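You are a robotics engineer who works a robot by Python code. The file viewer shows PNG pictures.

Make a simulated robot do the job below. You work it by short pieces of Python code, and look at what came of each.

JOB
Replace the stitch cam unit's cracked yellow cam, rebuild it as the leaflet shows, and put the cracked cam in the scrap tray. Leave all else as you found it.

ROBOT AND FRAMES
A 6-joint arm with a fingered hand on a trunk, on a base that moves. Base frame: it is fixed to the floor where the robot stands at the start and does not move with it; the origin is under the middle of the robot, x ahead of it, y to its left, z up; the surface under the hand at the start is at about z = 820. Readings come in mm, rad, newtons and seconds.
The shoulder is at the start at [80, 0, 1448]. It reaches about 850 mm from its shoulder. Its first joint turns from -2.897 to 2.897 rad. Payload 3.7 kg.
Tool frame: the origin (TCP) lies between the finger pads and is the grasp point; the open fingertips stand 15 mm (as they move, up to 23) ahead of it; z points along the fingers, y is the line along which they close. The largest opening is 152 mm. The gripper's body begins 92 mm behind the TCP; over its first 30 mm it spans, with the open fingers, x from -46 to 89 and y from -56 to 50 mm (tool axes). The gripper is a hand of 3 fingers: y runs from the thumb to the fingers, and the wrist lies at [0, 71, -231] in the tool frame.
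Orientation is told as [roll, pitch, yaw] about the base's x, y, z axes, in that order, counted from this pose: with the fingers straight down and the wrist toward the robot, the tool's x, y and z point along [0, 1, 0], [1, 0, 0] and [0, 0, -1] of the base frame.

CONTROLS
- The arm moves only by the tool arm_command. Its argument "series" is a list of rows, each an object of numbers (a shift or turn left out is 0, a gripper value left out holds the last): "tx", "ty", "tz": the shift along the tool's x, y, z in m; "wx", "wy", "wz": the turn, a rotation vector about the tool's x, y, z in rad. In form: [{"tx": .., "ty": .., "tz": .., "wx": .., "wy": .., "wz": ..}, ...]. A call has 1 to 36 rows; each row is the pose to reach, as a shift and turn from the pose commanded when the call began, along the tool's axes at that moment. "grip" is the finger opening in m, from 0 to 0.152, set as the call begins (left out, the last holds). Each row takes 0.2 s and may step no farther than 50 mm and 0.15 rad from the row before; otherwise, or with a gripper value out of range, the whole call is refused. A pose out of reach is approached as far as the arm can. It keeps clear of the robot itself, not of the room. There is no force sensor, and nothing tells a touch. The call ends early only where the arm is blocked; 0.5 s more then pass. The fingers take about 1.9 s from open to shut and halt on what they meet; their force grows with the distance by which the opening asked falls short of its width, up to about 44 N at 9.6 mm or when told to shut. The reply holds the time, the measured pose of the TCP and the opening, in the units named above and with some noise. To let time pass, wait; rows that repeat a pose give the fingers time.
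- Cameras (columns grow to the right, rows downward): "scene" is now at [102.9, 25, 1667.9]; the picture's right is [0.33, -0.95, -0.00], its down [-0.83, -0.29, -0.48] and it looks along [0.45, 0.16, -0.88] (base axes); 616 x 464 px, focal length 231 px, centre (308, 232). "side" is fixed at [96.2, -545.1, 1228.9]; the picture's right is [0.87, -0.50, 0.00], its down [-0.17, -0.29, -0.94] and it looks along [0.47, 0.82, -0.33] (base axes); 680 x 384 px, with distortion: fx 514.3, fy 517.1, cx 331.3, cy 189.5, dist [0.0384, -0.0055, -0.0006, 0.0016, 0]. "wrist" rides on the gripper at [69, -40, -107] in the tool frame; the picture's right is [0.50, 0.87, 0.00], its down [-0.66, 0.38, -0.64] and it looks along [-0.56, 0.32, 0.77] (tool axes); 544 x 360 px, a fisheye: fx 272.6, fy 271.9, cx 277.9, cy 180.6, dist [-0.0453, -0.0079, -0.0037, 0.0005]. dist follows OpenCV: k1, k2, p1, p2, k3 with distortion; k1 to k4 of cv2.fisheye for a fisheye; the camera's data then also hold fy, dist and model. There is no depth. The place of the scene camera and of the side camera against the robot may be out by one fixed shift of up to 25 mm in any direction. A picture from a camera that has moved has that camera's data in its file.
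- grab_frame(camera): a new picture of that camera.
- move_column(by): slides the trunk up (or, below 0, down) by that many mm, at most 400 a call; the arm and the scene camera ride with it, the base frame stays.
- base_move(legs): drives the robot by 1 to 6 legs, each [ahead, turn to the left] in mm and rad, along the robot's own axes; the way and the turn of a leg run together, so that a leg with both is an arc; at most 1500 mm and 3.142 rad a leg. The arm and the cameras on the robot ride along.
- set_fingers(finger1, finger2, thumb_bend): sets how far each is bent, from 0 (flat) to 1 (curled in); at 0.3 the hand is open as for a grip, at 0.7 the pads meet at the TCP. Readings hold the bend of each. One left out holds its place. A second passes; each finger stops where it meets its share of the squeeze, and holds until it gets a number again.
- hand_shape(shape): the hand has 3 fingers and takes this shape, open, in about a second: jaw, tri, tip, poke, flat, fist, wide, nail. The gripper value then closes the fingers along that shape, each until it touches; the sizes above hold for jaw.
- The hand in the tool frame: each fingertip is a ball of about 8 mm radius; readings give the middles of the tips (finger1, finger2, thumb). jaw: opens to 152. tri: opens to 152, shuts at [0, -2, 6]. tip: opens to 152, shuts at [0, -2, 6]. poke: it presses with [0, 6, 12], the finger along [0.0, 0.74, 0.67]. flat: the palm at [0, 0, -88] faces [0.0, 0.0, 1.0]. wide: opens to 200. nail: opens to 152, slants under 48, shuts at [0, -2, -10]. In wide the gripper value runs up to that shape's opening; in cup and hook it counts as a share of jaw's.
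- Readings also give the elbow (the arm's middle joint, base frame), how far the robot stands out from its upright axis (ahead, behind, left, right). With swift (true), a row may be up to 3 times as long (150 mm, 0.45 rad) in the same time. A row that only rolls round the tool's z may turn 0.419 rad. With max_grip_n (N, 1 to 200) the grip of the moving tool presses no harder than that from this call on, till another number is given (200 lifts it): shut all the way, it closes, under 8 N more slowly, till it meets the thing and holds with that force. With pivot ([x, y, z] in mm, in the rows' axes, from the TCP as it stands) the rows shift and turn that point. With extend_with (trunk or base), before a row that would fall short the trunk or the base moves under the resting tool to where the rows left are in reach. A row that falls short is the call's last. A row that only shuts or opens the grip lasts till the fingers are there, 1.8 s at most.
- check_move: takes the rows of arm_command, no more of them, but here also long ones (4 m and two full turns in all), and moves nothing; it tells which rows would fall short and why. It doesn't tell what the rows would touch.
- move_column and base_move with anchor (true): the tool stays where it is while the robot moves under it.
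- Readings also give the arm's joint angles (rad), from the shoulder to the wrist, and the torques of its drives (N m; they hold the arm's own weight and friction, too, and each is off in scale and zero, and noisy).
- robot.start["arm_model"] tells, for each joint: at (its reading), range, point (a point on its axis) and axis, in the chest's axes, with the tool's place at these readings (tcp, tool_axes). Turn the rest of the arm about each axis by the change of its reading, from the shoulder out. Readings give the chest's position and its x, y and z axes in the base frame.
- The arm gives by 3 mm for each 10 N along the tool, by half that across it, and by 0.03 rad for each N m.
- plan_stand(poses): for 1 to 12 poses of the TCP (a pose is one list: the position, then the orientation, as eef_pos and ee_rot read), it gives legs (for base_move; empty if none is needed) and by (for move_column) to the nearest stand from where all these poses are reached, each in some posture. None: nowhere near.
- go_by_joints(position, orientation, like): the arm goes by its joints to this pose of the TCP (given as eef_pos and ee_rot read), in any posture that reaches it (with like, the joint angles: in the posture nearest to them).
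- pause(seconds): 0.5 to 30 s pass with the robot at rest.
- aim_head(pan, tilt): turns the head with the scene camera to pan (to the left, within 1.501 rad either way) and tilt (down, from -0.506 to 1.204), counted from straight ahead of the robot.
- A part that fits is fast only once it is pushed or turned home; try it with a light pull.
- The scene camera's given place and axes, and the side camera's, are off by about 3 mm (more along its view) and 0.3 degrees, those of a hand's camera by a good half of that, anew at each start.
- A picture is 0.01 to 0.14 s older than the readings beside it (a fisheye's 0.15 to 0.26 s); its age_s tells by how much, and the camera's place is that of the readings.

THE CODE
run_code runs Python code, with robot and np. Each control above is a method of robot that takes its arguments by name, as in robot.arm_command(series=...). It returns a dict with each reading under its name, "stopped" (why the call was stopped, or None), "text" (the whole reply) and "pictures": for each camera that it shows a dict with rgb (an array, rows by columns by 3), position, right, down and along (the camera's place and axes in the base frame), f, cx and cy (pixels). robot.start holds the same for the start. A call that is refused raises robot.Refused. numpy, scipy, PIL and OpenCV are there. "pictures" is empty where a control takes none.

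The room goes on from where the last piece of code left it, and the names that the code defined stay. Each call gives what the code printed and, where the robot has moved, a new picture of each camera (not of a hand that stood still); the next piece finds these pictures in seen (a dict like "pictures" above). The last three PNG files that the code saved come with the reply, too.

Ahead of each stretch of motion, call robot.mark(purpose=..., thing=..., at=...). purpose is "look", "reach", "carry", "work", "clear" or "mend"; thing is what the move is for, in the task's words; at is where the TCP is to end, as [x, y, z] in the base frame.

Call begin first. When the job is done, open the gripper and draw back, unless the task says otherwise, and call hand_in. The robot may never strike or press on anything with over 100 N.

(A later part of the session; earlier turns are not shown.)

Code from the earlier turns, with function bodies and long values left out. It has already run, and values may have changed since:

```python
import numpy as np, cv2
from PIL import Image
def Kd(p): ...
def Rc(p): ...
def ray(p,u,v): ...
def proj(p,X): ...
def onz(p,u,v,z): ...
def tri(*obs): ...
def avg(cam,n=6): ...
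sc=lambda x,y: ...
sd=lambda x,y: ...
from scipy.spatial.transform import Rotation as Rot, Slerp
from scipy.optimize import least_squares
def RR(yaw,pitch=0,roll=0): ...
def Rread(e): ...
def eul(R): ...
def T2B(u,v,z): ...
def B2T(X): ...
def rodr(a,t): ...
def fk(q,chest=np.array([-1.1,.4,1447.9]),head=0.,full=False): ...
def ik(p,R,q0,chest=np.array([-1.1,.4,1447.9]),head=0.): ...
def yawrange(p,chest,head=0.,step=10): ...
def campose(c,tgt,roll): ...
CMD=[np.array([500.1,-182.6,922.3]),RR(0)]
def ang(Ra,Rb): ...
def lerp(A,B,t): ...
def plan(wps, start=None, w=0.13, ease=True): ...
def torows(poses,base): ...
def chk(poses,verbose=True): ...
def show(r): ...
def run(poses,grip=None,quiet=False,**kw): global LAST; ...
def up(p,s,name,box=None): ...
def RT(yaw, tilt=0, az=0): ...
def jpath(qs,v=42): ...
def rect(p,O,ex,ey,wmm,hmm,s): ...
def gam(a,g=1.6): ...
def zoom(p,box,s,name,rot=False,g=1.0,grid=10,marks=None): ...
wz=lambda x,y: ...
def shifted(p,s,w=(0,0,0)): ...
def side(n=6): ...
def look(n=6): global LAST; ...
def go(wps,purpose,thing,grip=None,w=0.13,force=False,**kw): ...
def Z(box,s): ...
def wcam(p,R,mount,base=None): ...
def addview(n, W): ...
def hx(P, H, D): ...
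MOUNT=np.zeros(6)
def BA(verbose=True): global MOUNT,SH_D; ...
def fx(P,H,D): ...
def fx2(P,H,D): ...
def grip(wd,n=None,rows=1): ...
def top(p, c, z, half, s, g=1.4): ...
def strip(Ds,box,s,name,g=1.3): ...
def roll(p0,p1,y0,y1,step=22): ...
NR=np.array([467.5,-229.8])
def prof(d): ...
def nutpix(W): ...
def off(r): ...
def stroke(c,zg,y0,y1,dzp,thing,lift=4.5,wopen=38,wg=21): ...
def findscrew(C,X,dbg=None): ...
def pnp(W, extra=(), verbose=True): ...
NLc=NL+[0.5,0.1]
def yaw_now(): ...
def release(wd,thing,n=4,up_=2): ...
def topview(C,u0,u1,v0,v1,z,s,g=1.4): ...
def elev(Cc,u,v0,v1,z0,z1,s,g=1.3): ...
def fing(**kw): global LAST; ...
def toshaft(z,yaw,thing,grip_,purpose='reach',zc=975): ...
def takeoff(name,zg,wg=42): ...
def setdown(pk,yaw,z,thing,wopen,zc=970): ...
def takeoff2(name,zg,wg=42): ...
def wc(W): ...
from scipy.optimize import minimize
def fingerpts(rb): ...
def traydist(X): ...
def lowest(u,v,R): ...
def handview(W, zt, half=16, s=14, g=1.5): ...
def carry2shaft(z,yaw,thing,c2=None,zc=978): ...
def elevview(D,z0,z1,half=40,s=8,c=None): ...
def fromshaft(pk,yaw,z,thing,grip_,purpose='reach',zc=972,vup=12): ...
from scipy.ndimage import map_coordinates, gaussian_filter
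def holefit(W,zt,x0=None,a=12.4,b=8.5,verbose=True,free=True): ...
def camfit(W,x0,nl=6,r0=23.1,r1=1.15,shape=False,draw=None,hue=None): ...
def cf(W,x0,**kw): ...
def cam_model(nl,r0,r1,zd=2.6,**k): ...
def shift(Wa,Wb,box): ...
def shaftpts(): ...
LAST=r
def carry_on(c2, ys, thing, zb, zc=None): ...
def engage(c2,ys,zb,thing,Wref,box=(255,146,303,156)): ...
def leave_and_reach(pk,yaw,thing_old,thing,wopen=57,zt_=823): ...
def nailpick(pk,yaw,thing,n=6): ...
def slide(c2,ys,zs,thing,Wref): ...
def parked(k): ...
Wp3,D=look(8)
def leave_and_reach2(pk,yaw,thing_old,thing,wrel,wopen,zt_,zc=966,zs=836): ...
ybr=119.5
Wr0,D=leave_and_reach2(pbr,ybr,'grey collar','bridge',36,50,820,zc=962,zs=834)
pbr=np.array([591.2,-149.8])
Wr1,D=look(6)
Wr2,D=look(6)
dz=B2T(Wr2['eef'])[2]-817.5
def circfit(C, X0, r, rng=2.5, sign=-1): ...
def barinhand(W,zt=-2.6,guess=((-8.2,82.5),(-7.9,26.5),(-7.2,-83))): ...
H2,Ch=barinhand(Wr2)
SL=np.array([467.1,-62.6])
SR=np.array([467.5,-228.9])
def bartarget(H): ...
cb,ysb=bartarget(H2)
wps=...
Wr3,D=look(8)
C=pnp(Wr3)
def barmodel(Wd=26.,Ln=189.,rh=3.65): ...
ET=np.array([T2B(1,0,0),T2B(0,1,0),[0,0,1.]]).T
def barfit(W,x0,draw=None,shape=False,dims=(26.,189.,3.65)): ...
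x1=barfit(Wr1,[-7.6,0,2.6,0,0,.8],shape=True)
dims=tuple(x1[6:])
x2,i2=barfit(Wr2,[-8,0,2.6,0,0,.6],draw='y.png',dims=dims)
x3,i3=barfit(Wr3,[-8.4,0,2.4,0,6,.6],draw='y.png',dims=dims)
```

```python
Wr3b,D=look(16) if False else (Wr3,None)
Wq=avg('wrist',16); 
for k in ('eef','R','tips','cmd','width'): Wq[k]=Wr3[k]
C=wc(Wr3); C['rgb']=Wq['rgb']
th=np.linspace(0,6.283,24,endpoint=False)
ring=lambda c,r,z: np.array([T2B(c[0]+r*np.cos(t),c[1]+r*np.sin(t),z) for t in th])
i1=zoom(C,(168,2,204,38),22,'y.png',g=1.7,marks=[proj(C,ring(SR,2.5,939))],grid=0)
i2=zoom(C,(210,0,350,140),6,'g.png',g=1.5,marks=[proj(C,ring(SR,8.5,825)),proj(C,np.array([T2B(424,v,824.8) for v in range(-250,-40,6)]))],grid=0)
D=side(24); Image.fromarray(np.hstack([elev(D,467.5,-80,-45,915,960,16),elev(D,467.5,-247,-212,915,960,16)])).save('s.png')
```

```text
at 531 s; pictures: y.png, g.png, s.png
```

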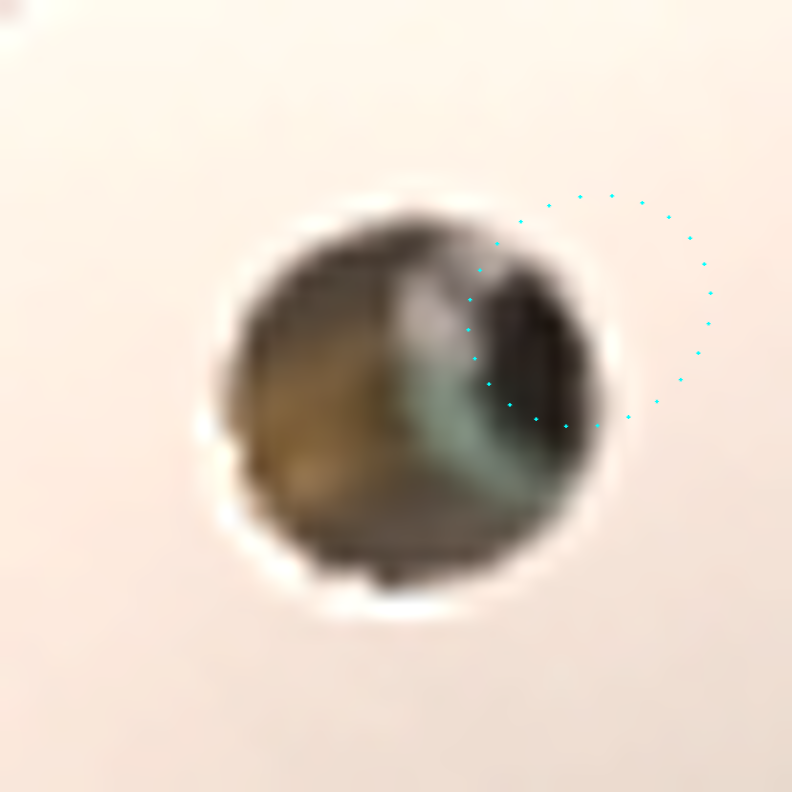

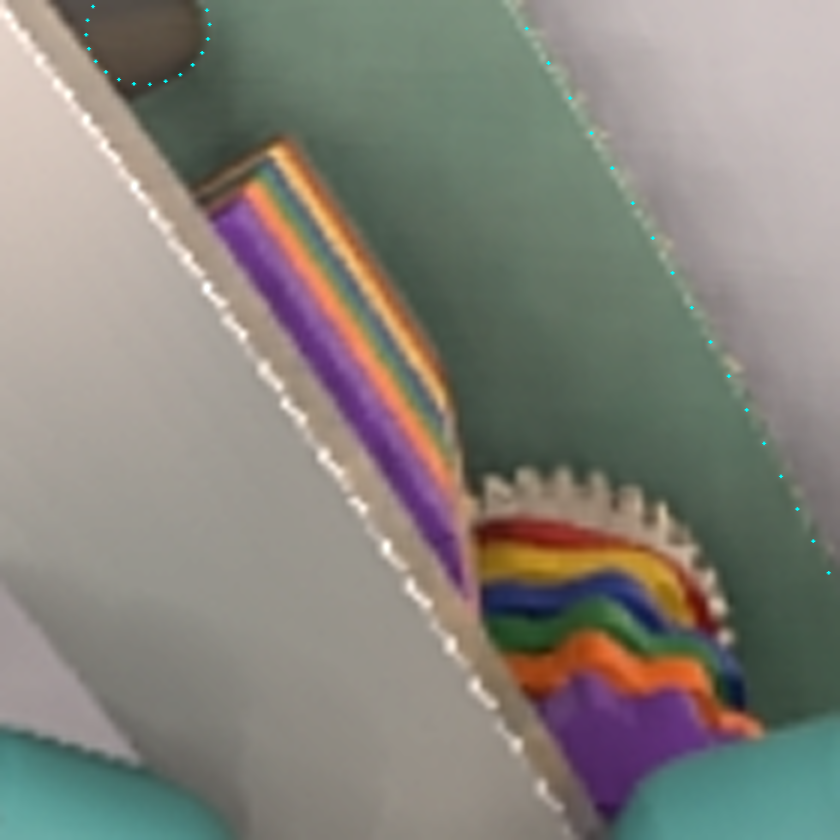

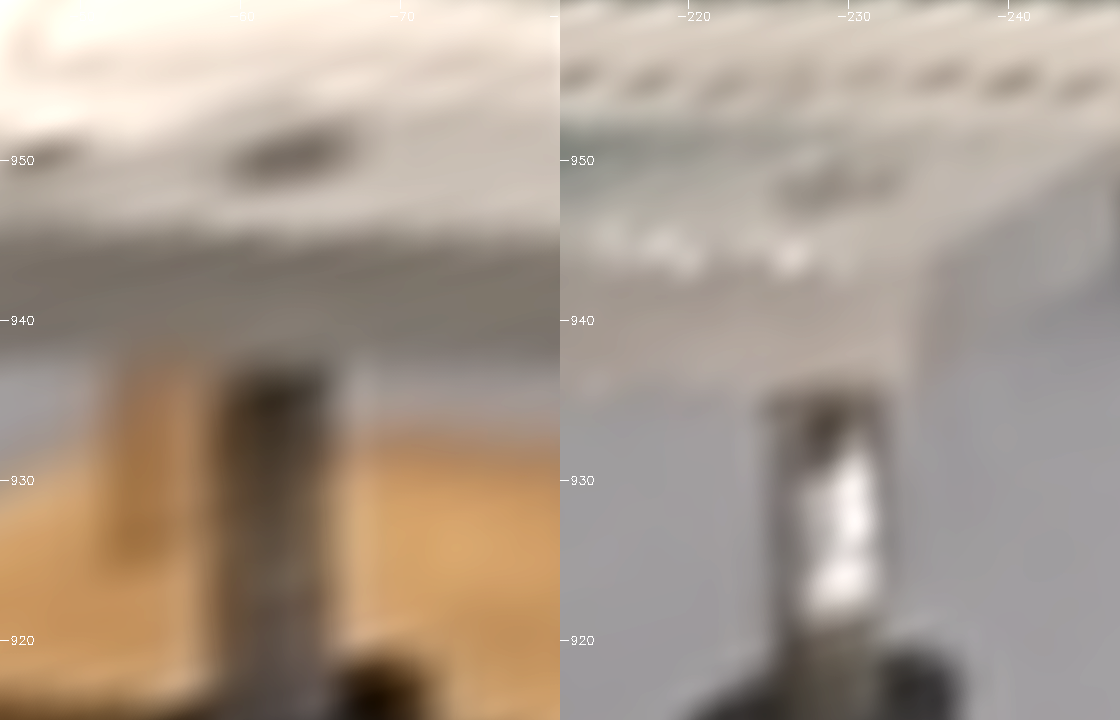

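```python
def barpose(x,ztop,duv=(0,0),dyaw=0,bias=(.3,-.5)):
    # hand pose that puts the bar level, its top centre over the studs' middle at height ztop
    Rb=ET@Rot.from_rotvec(np.radians([x[3]-bias[0],x[4]-bias[1],x[5]])).as_matrix()      # bar axes with the hand at RT(120)
    a=np.arctan2(*(SL-SR)[::-1])-np.pi/2+np.radians(dyaw)
    Rw=rodr([0,0,1],a)@ET; Q=Rw@Rb.T; m=(SL+SR)/2+duv
    return T2B(m[0],m[1],ztop)-Q@(ET@x[:3]),Q@RT(120)
p1,R1=barpose(x3,949.0,duv=(0,.2),dyaw=-.1); p2,_=barpose(x3,943.5,duv=(0,.2),dyaw=-.1)
print(B2T(p1),np.degrees(Rot.from_matrix(R1@CMD[1].T).as_rotvec())@ET)
robot.mark(purpose='carry',thing='bridge',at=p2.tolist())
mid=lerp((CMD[0],CMD[1]),(p1,R1),.5)
run([mid,(p1,R1),(p1+(p2-p1)*.3,R1),(p1+(p2-p1)*.65,R1),(p2,R1)])
Wr4,D=look(10); x4,i4=barfit(Wr4,x3,draw='y.png',dims=dims); print(LAST['joint torques'],LAST['gripper_width'])
D=side(16); Image.fromarray(elev(D,467.5,-255,-40,900,970,6)).save('s.png'); zoom(Wr4,(168,2,204,38),16,'g.png',g=1.7,grid=0)
```

```text
[ 474.93 -145.63  949.66] [-0.94 -7.49 -0.51]
t 532.7 T [ 475.61 -145.26  944.9 ] cmdT [ 474.93 -145.63  944.16] rpy [ -6.13   4.3  139.46] yaw_t 118.7 w 34.4 stop None chest z 1374.5
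   q [-0.21  0.21  1.97 -0.53 -1.57 -2.36] tau [-0.4   8.03  5.48 -0.6   0.57 -0.01] tips [[23.2, 12.5, -10.5], [-19.9, 11.1, -10.4], [-0.4, -24.1, -11.3]]
  look: eef [ 475.52 -145.23  944.6 ] eef-cmd [0.59 0.4  0.44] rot err [ 0.14  0.1  -0.02] cam [  69.8   -40.1  -107.14]
  bar [-7.67 -0.08  0.25  0.86  7.93  1.17] n 146 med 0.30
[-0.5, 8.4, 0.23, 6.02, -0.47, 0.48, -0.07] 34.4
at 533 s; pictures: scene, wrist, side, y.png, s.png, g.png
```

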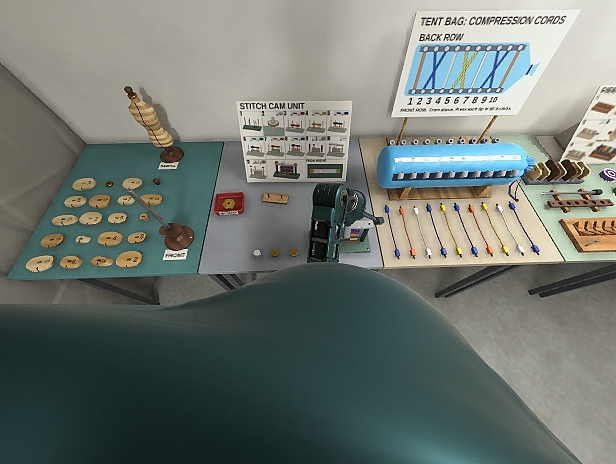

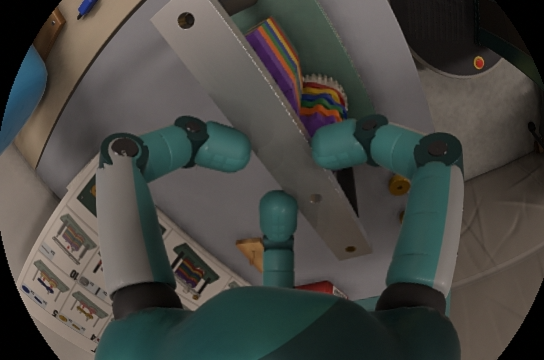

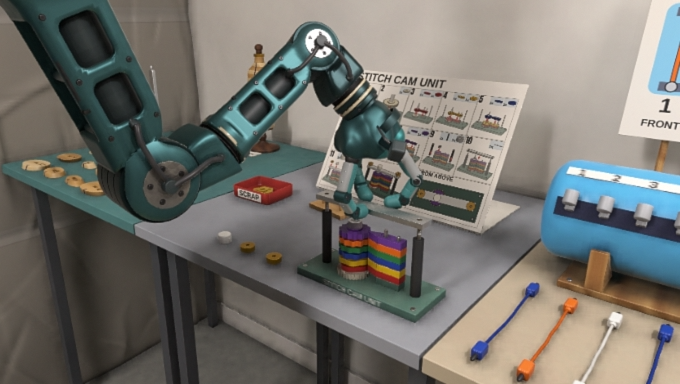

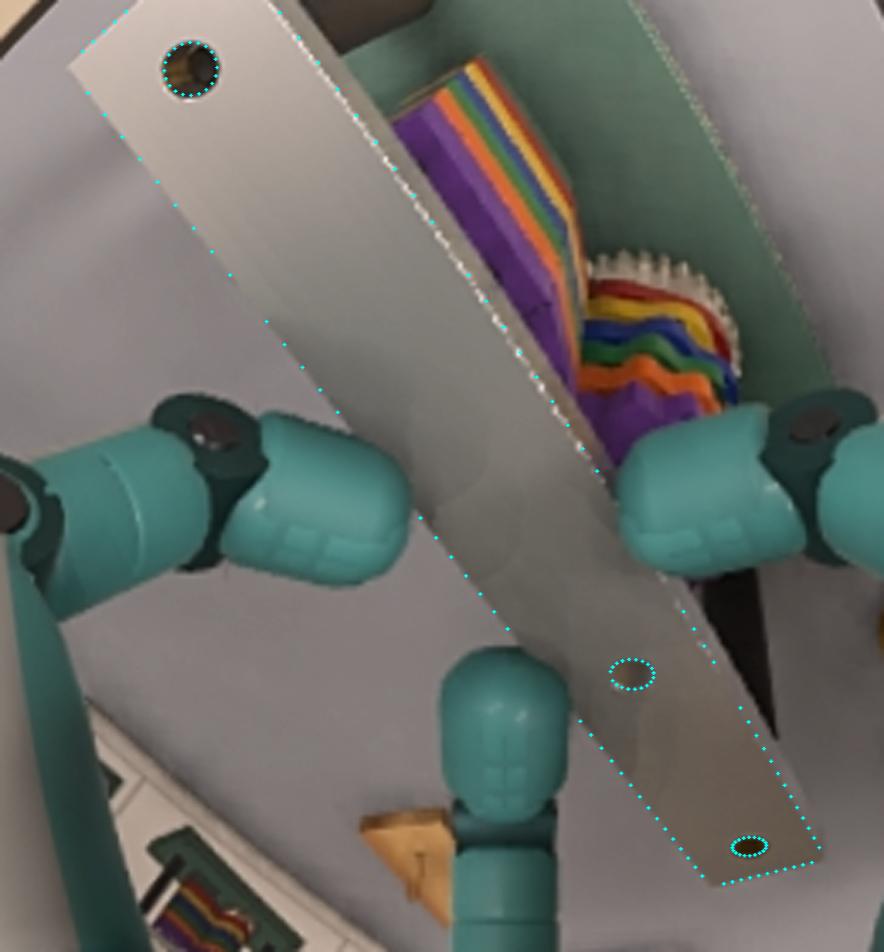

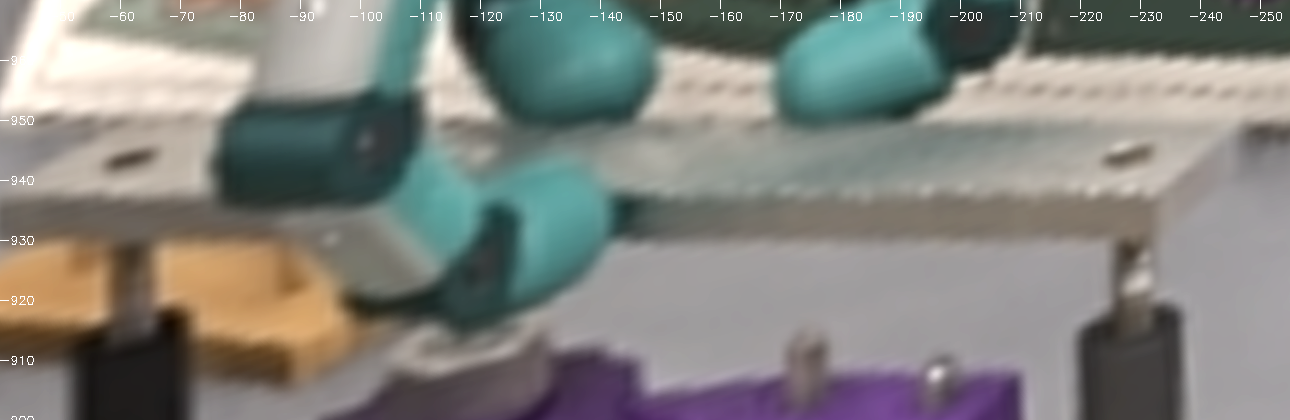

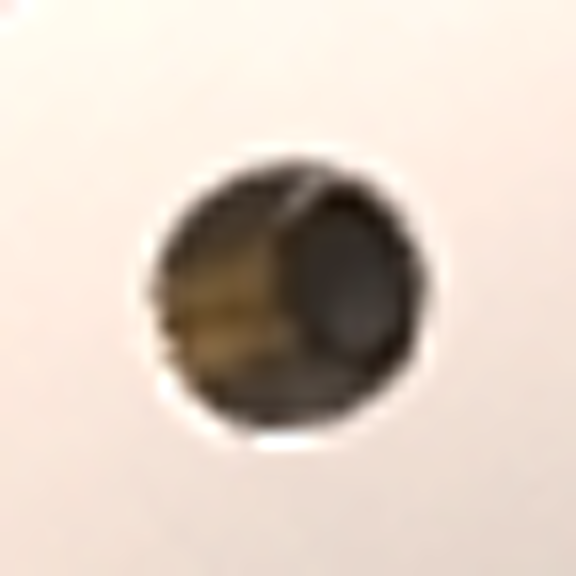

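```python
p3=p2+[0,0,922.6-943.5]+T2B(.2,0,0)
go([(p3,R1,3)],'carry','bridge')
Wr5,D=look(10); x5=barfit(Wr5,x4,dims=dims); print(LAST['joint torques'],LAST['gripper_width'])
D=side(16); Image.fromarray(elev(D,467.5,-255,-40,890,960,6)).save('s.png')
```

```text
t 535.1 T [ 475.92 -145.59  925.6 ] cmdT [ 475.13 -145.63  923.26] rpy [ -6.25   4.64 139.52] yaw_t 118.7 w 35.2 stop None chest z 1373.4
   q [-0.21  0.19  1.92 -0.53 -1.51 -2.32] tau [-0.89  6.05  3.37 -0.23 -0.03 -0.05] tips [[23.6, 13.0, -10.3], [-19.9, 11.1, -10.4], [-0.2, -24.0, -11.7]]
  look: eef [ 475.92 -145.59  925.6 ] eef-cmd [0.78 0.04 2.34] rot err [ 0.   -0.24  0.05] cam [  69.16  -39.71 -108.69]
  bar [-7.8   0.34  2.03 -2.02 10.71  0.97] n 137 med 0.21
[-0.46, 5.78, 0.46, 3.73, -0.19, -0.13, -0.06] 35.2
at 536 s; pictures: scene, wrist, side, s.png
```

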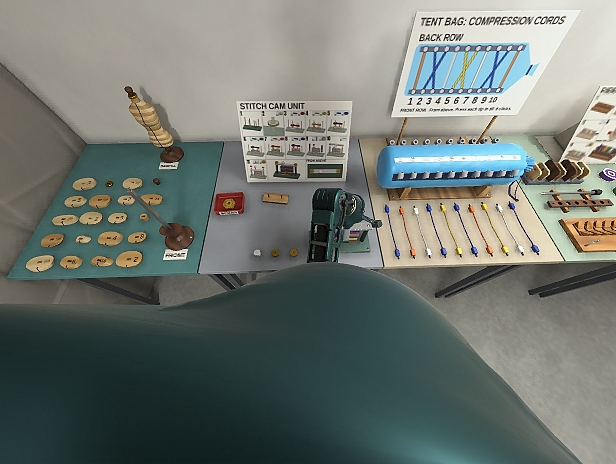

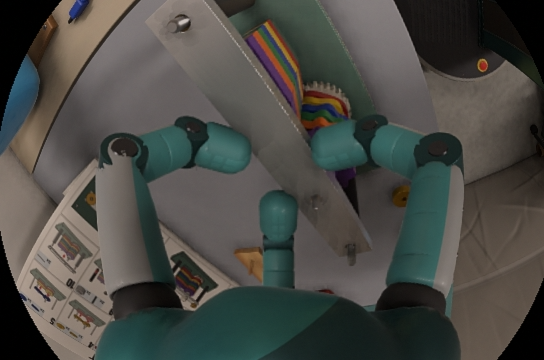

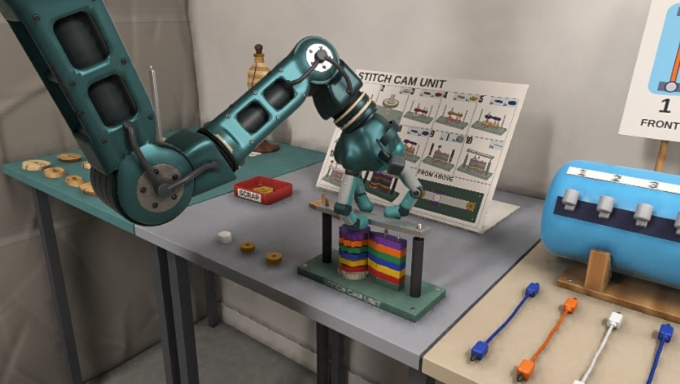

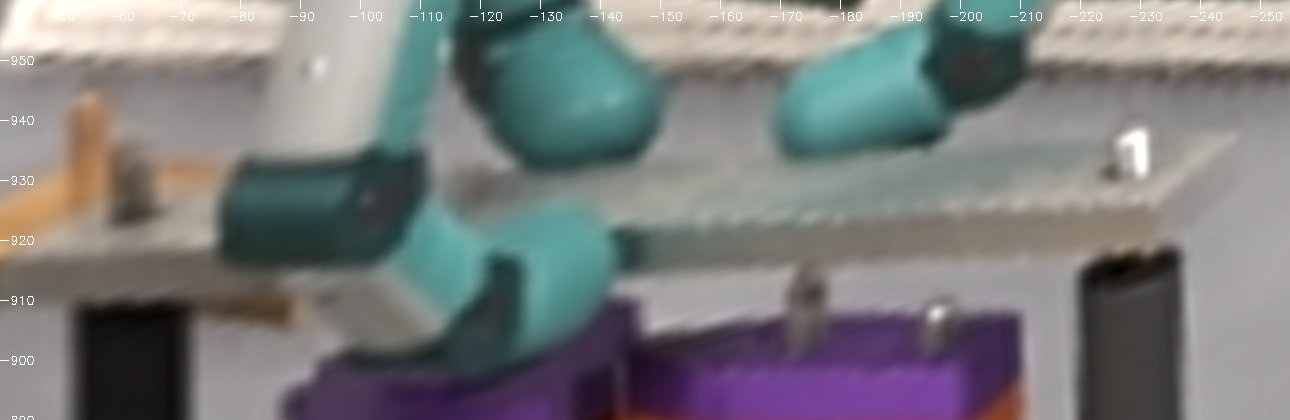

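```python
Wq=avg('wrist',16); C=wc(Wr5); C['rgb']=Wq['rgb']
Image.fromarray(np.hstack([topview(C,455,481,-242,-216,931,22,g=1.5),topview(C,455,481,-132,-106,926,22,g=1.9),topview(C,455,481,-76,-50,923.3,22,g=1.9)])).save('y.png')
Image.fromarray(np.hstack([elev(side(24),467.5,-80,-45,900,945,16),elev(side(24),467.5,-247,-212,900,945,16)])).save('s.png')
zoom(Wp3,(295,210,345,265),14,'g.png',g=1.9,grid=0)
```

```text
at 536 s; pictures: y.png, s.png, g.png
```

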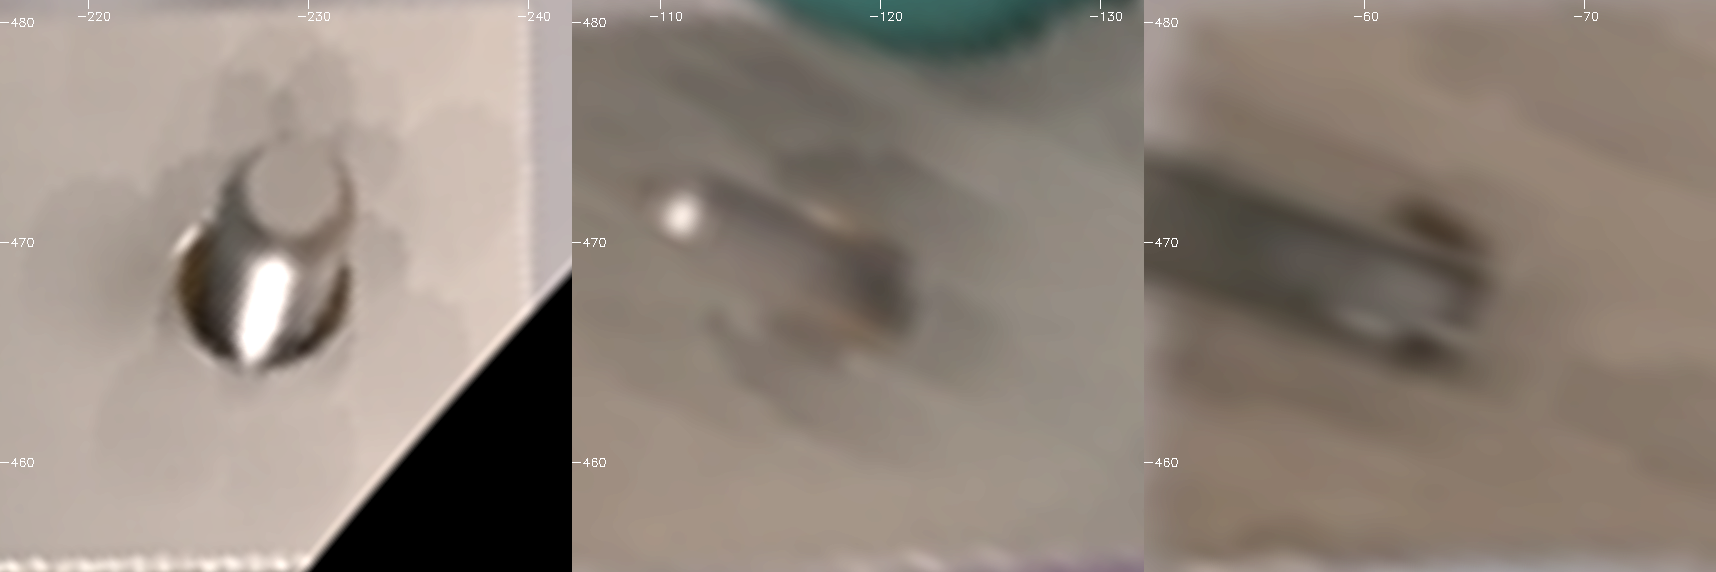

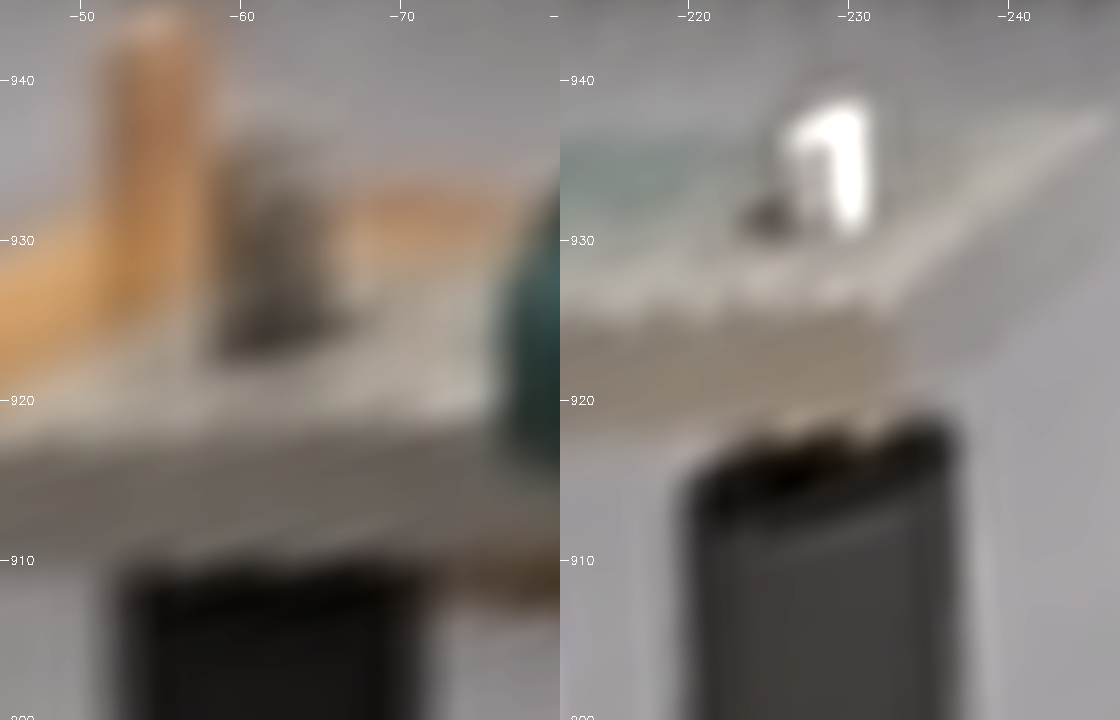

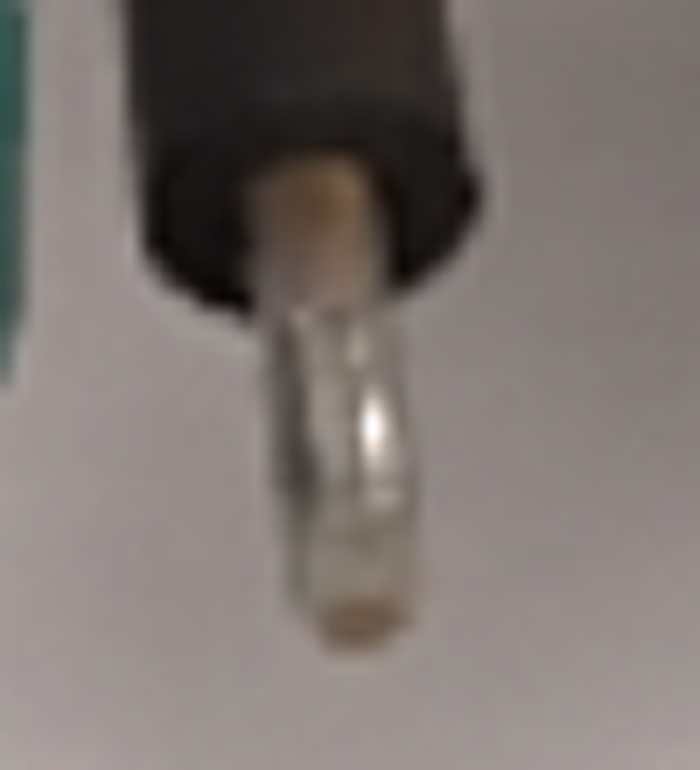

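```python
robot.mark(purpose='clear',thing='bridge',at=(CMD[0]+[0,0,5]).tolist())
p=CMD[0].copy(); run([(p+[0,0,2]+T2B(.4,0,0),R1),(p+[0,0,3.5]+T2B(.6,0,0),R1),(p+[0,0,5]+T2B(.6,0,0),R1)],grip=48,max_grip_n=15)
Wr6,D=look(10); Image.fromarray(elev(side(16),467.5,-255,-40,890,960,6)).save('s.png')
```

```text
t 536.4 T [ 475.95 -145.5   925.8 ] cmdT [ 475.73 -145.63  928.26] rpy [ -6.07   4.35 139.46] yaw_t 118.7 w 48.1 stop None chest z 1374.8
   q [-0.21  0.19  1.92 -0.53 -1.52 -2.33] tau [-0.47  7.68  6.05 -0.37  0.39 -0.08] tips [[27.7, 16.0, -9.5], [-27.3, 16.0, -9.9], [0.1, -33.2, -10.5]]
  look: eef [ 475.86 -145.46  925.8 ] eef-cmd [ 0.13  0.17 -2.46] rot err [ 0.06  0.09 -0.02] cam [  69.31  -41.47 -108.18]
at 537 s; pictures: scene, wrist, side, s.png
```

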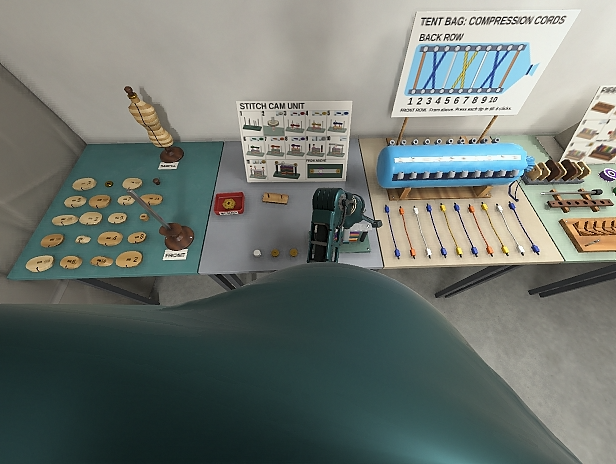

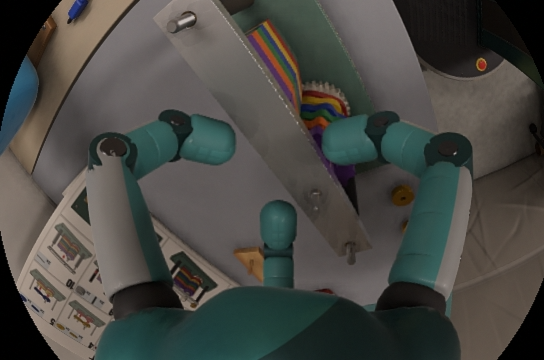

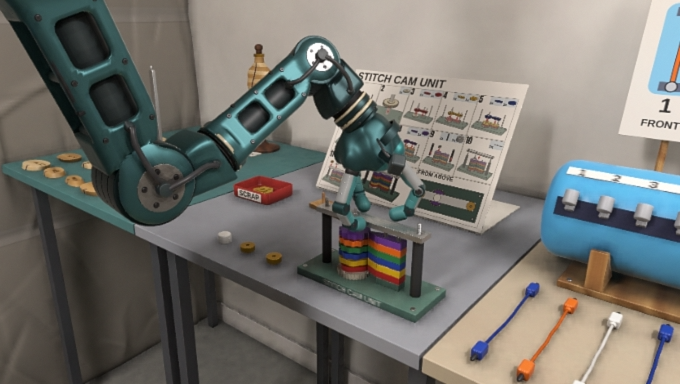

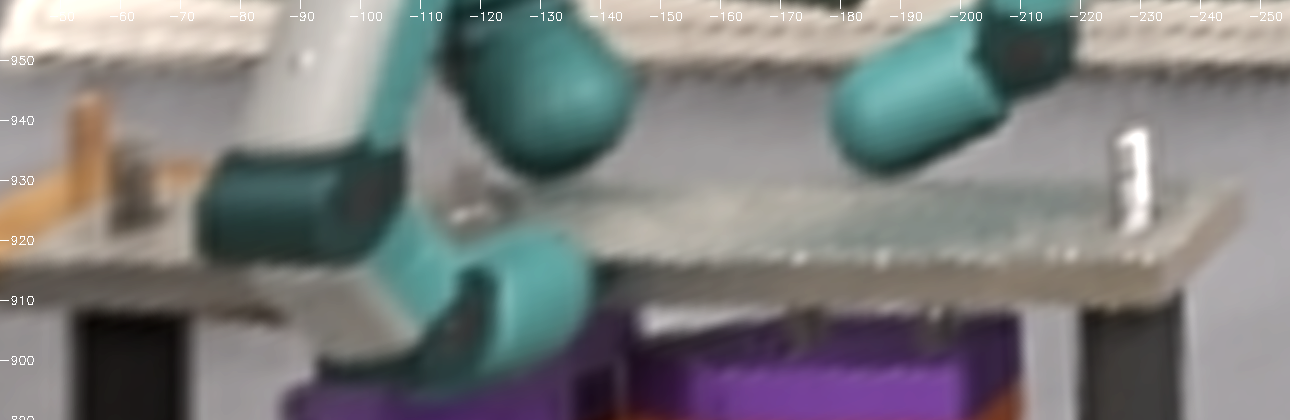

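```python
for cz in (1478,):
    ch=np.array([-.7,-.2,cz])
    for nm,p in (('nutL table',T2B(425,85.8,835)),('nutR table',T2B(425.2,20.7,835)),('knob table',T2B(427,151,835)),('L',T2B(467.3,-62.3,951)),('L low',T2B(467.3,-62.3,946)),('R',T2B(467.5,-229,951)),('R low',T2B(467.5,-229,946)),('knob on',T2B(467.6,-118.5,947))):
        print(cz,nm,yawrange(p,ch,step=4))
print(LAST['trunk travel left (down, up)'],NR,NLc)
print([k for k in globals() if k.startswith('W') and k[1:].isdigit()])
```

```text
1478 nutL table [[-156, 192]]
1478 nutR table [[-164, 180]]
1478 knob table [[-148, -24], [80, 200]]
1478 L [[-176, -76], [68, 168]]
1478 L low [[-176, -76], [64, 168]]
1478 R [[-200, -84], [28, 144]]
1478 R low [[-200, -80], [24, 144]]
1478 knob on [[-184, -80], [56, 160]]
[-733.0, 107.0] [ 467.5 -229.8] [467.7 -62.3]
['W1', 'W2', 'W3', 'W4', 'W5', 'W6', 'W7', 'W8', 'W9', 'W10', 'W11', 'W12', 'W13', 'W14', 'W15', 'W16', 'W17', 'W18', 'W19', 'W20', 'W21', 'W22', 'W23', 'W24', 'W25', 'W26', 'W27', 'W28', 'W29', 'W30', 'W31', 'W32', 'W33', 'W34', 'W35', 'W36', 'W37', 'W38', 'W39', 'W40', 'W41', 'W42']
at 537 s; pictures: none, as the robot has not moved
```

```python
robot.mark(purpose='clear',thing='bridge',at=(CMD[0]+[0,0,102]).tolist())
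e0=np.array(LAST['eef_pos']); c0=LAST['chest position'][2]
r=robot.move_column(by=102); LAST=r; print(r['stopped'],np.array(r['eef_pos'])-e0,r['chest position'],r['trunk travel left (down, up)'])
CMD[0]=CMD[0]+[0,0,102]
r=robot.hand_shape(shape='tri'); LAST=r; print(B2T(np.array(r['eef_pos'])-CMD[0]))
pn=np.array([425.,85.6]); yn=122
go([(T2B(455,-40,1010),RT(120,3,0),38,30),(T2B(pn[0]+2,pn[1]-12,905),RT(yn),40,28),(T2B(*pn,856),RT(yn),18)],'reach','left brass nut',grip=42)
Wn0,D=look(6); C=wc(Wn0)
Image.fromarray(topview(C,400,450,60,110,825.7,10,g=1.7)).save('y.png'); Image.fromarray(elev(side(12),467.5,-255,-40,810,960,5)).save('s.png')
```

```text
None [  1.3   0.4 103.5] [-0.1, 0.1, 1474.4] [-835.0, 5.0]
[ 0.42  0.38 -1.86]
t 542.3 T [426.69  86.41 854.2 ] cmdT [425.   85.6 856. ] rpy [  0.29   0.   142.61] yaw_t 121.8 w 43.1 stop None chest z 1474.4
   q [-0.87  0.2   1.26 -0.7  -1.46 -1.54] tau [-0.39  8.03  6.28 -0.63 -0.16 -0.1 ] tips [[23.0, 13.2, 4.2], [-22.6, 12.9, 5.0], [-0.2, -29.2, 4.8]]
  look: eef [426.62  86.22 854.4 ] eef-cmd [ 1.62  0.62 -1.6 ] rot err [-0.23  0.17 -0.19] cam [  69.89  -40.67 -107.15]
at 543 s; pictures: scene, wrist, side, y.png, s.png
```

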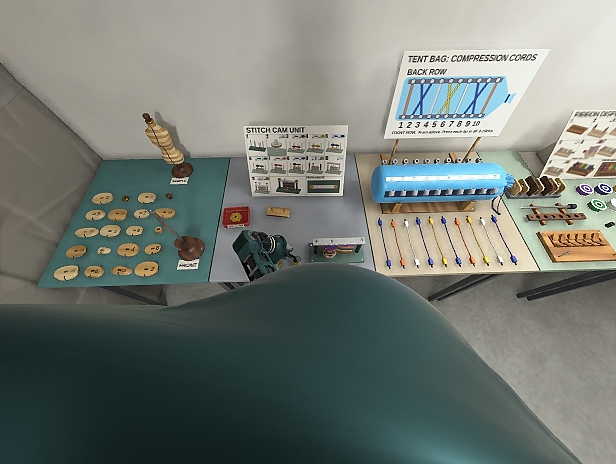

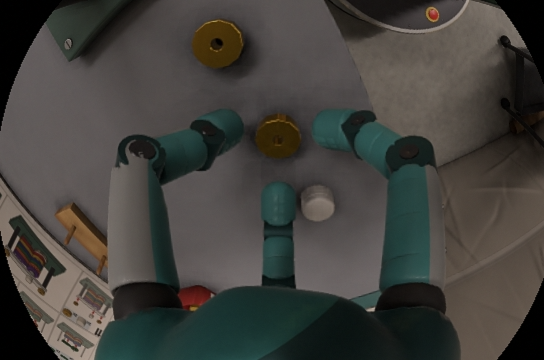

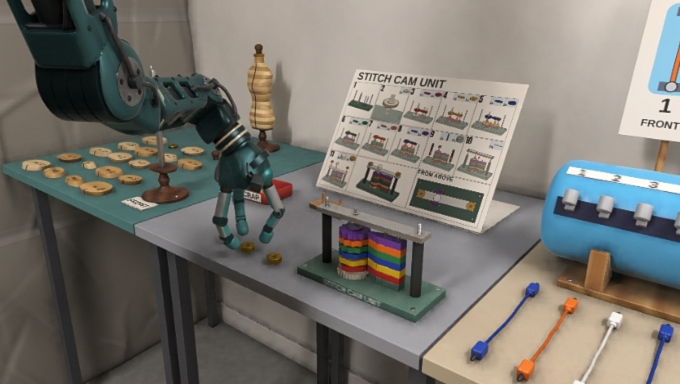

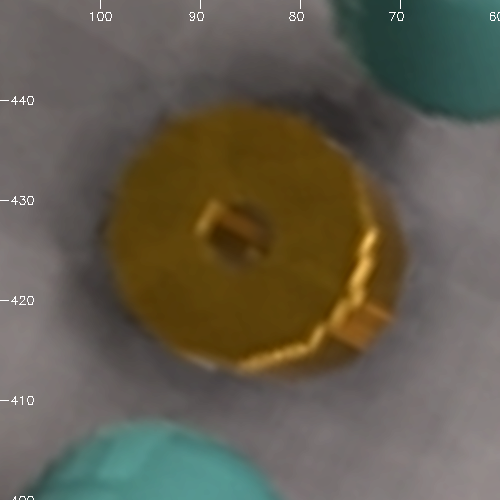

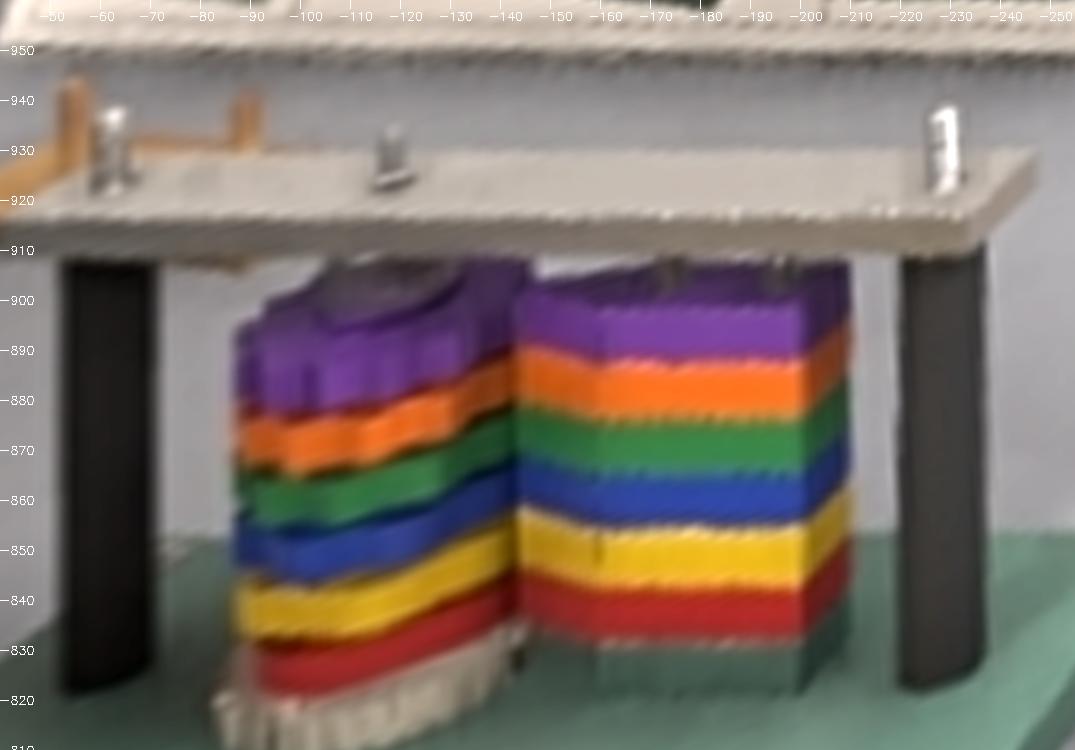

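```python
import re
def cmdest():
    est=[]
    for k in range(10):
        d=np.array([.1*k,.1*((k*3)%10),.1*((k*7)%10)])
        t=robot.check_move(series=torows([(CMD[0]+d,CMD[1])],CMD))['text']
        a=np.array(eval(re.search(r'\[\[.*\]\]',t).group(0)))
        est.append((a-(CMD[0]+d+np.array(LAST['fingertips'])@CMD[1].T)).mean(0))
    return B2T(np.mean(est,0))
print(cmdest())
```

```text
[ 1.32 -0.14 -0.98]
at 543 s; pictures: scene, wrist, side
```

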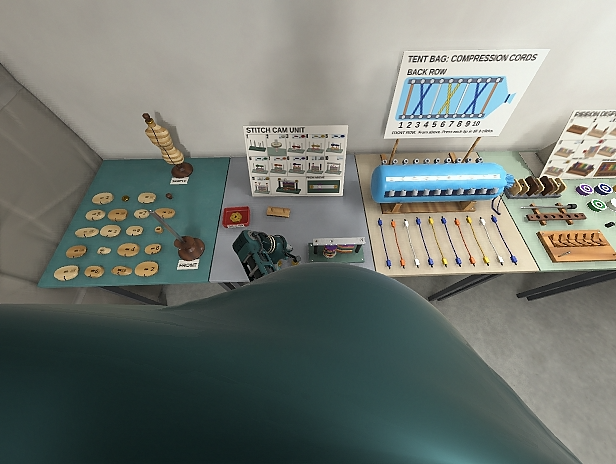

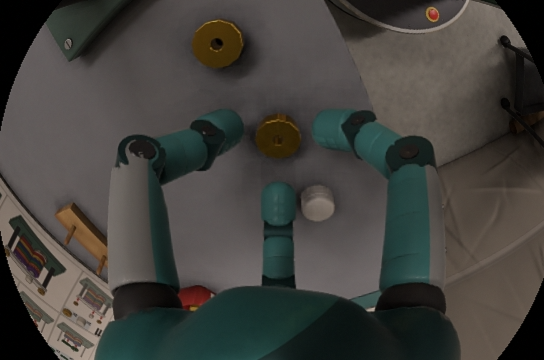

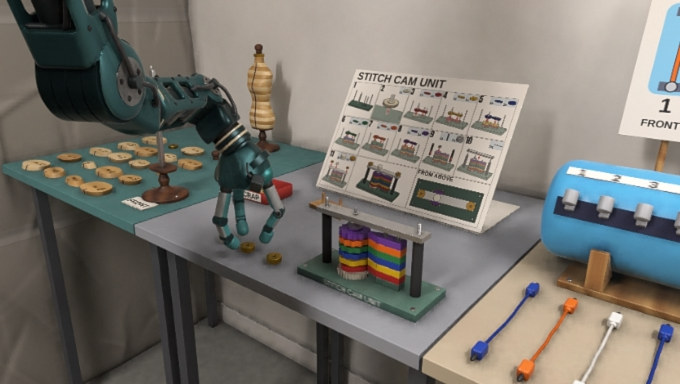

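```python
CMD[0]=CMD[0]+T2B(.7,.2,-1.2)
pn=np.array([426.3,86.0])
go([(T2B(*pn,835.2),RT(yn),7)],'reach','left brass nut')
grip(20,20)
Wn1,D=look(6); print(Wn1['tips'],np.linalg.norm(Wn1['tips'][:,:2],axis=1),LAST['gripper_width'],LAST['joint torques'])
robot.mark(purpose='carry',thing='left brass nut',at=T2B(*pn,858).tolist())
run([(T2B(*pn,z),RT(yn)) for z in (840,849,858)])
Wn2,D=look(6); print(Wn2['tips'],np.linalg.norm(Wn2['tips'][:,:2],axis=1),LAST['gripper_width'])
zt=B2T(Wn1['eef'])[2]-825.2
Image.fromarray(np.hstack([handview(Wn1,zt,25,12),handview(Wn2,zt,25,12)])).save('y.png'); Image.fromarray(elevview(side(12),810,880,50,8,c=pn)).save('s.png')
```

```text
t 543.8 T [427.48  84.83 835.  ] cmdT [426.3  86.  835.2] rpy [  0.29   0.   142.61] yaw_t 121.8 w 41.8 stop None chest z 1474.4
   q [-0.87  0.23  1.16 -0.71 -1.4  -1.49] tau [-0.25  8.08  5.9  -0.63 -0.09 -0.05] tips [[25.2, 14.8, 5.7], [-24.8, 15.4, 5.3], [1.0, -30.0, 6.7]]
t 545.1 T [427.45  84.73 835.  ] cmdT [426.3  86.  835.2] rpy [  0.29   0.   142.61] yaw_t 121.8 w 26.7 stop None chest z 1474.4
   q [-0.87  0.23  1.16 -0.71 -1.4  -1.49] tau [-0.78  8.31  5.41 -0.67 -0.13 -0.11] tips [[15.2, 9.0, 4.2], [-17.0, 10.2, 5.3], [-0.5, -17.0, 4.4]]
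  look: eef [427.48  84.83 835.  ] eef-cmd [ 1.18 -1.17 -0.2 ] rot err [-0.23  0.17 -0.19] cam [  69.77  -38.69 -108.05]
[[ 15.2   9.    4.2]
 [-17.   10.2   5.3]
 [ -0.5 -17.    4.4]] [17.66 19.83 17.01] 26.7 [-0.31, 8.51, 0.27, 5.32, -0.73, -0.13, -0.06]
t 546.8 T [426.25  84.12 858.1 ] cmdT [426.3  86.  858. ] rpy [  0.29   0.   142.61] yaw_t 121.8 w 26.6 stop None chest z 1474.4
   q [-0.87  0.2   1.28 -0.7  -1.47 -1.56] tau [-0.49  8.96  5.69 -0.64  0.03 -0.01] tips [[15.2, 9.0, 4.2], [-17.0, 10.2, 5.3], [-0.5, -17.0, 4.4]]
  look: eef [426.34  84.08 858.1 ] eef-cmd [ 0.04 -1.92  0.1 ] rot err [-0.23  0.17 -0.19] cam [  67.85  -40.87 -107.66]
[[ 15.2   9.    4.2]
 [-17.   10.2   5.3]
 [ -0.5 -17.    4.4]] [17.66 19.83 17.01] 26.5
at 547 s; pictures: scene, wrist, side, y.png, s.png
```

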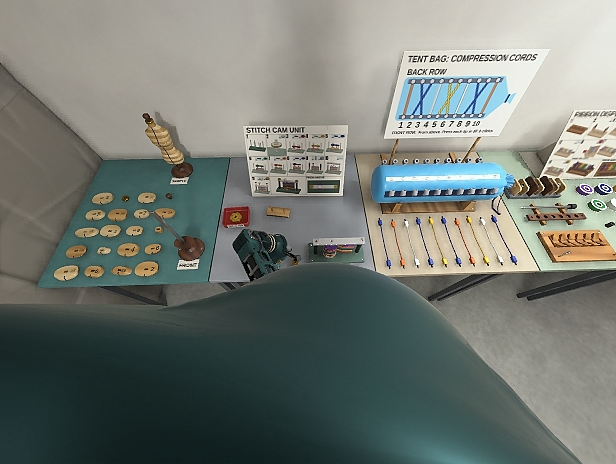

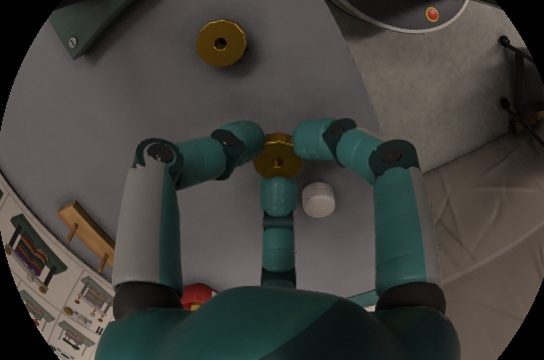

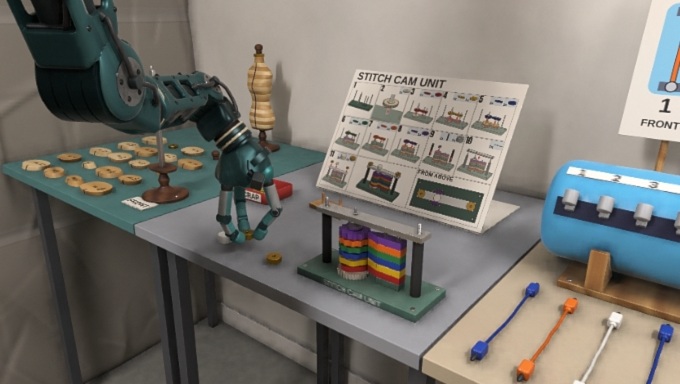

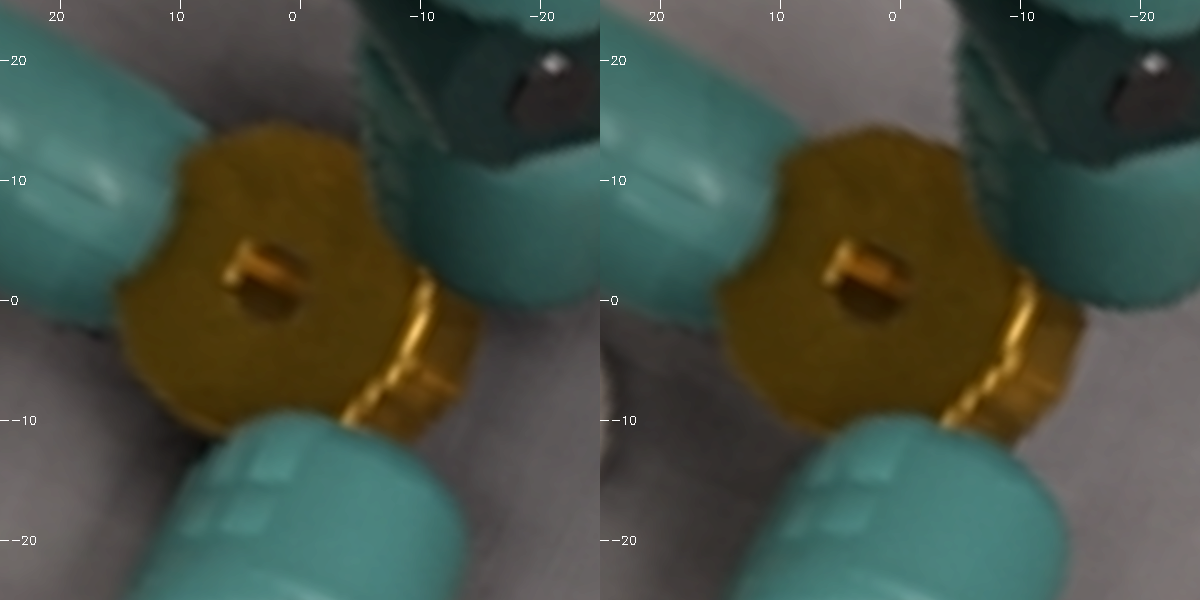

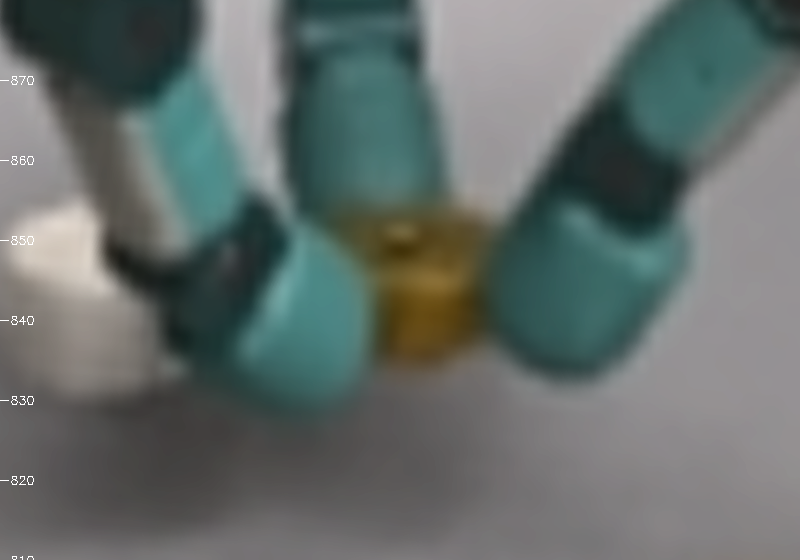

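```python
cl=np.array([467.5,-63.9]); ys=167
wps=[(T2B(428,72,912),RT(128),28,25),(T2B(452,-10,975),RT(152),34,25),(T2B(cl[0]-1,cl[1]+3,975),RT(ys),26,6),(T2B(*cl,964),RT(ys),6)]
go(wps,'carry','left brass nut')
Wn3,D=look(10); C=pnp(Wn3); print(LAST['gripper_width'])
zoom(Wn3,(215,60,345,215),6,'y.png',g=1.6,marks=[proj(C,ring(SL,3,939)),proj(C,ring(SL,3.5,923))]); Image.fromarray(elevview(side(20),910,975,35,13,c=SL)).save('s.png')
```

```text
t 549.8 T [467.97 -63.73 964.7 ] cmdT [467.5 -63.9 964. ] rpy [   0.23    0.06 -172.17] yaw_t 167.0 w 26.2 stop None chest z 1474.4
   q [-0.3   0.09  1.83 -0.12 -1.24 -2.98] tau [-0.84  6.85  6.36 -0.24  0.51 -0.04] tips [[14.3, 9.4, 5.1], [-17.0, 10.2, 5.3], [-0.5, -17.0, 4.4]]
  look: eef [467.95 -63.51 964.9 ] eef-cmd [0.45 0.39 0.9 ] rot err [-0.22 -0.09 -0.03] cam [  69.18  -39.48 -107.58]
  pnp n 1 cost 1.0 hand [468.47 -63.94 965.01] hand-cmd [ 0.97 -0.04  1.01]
26.3
at 550 s; pictures: scene, wrist, side, y.png, s.png
```

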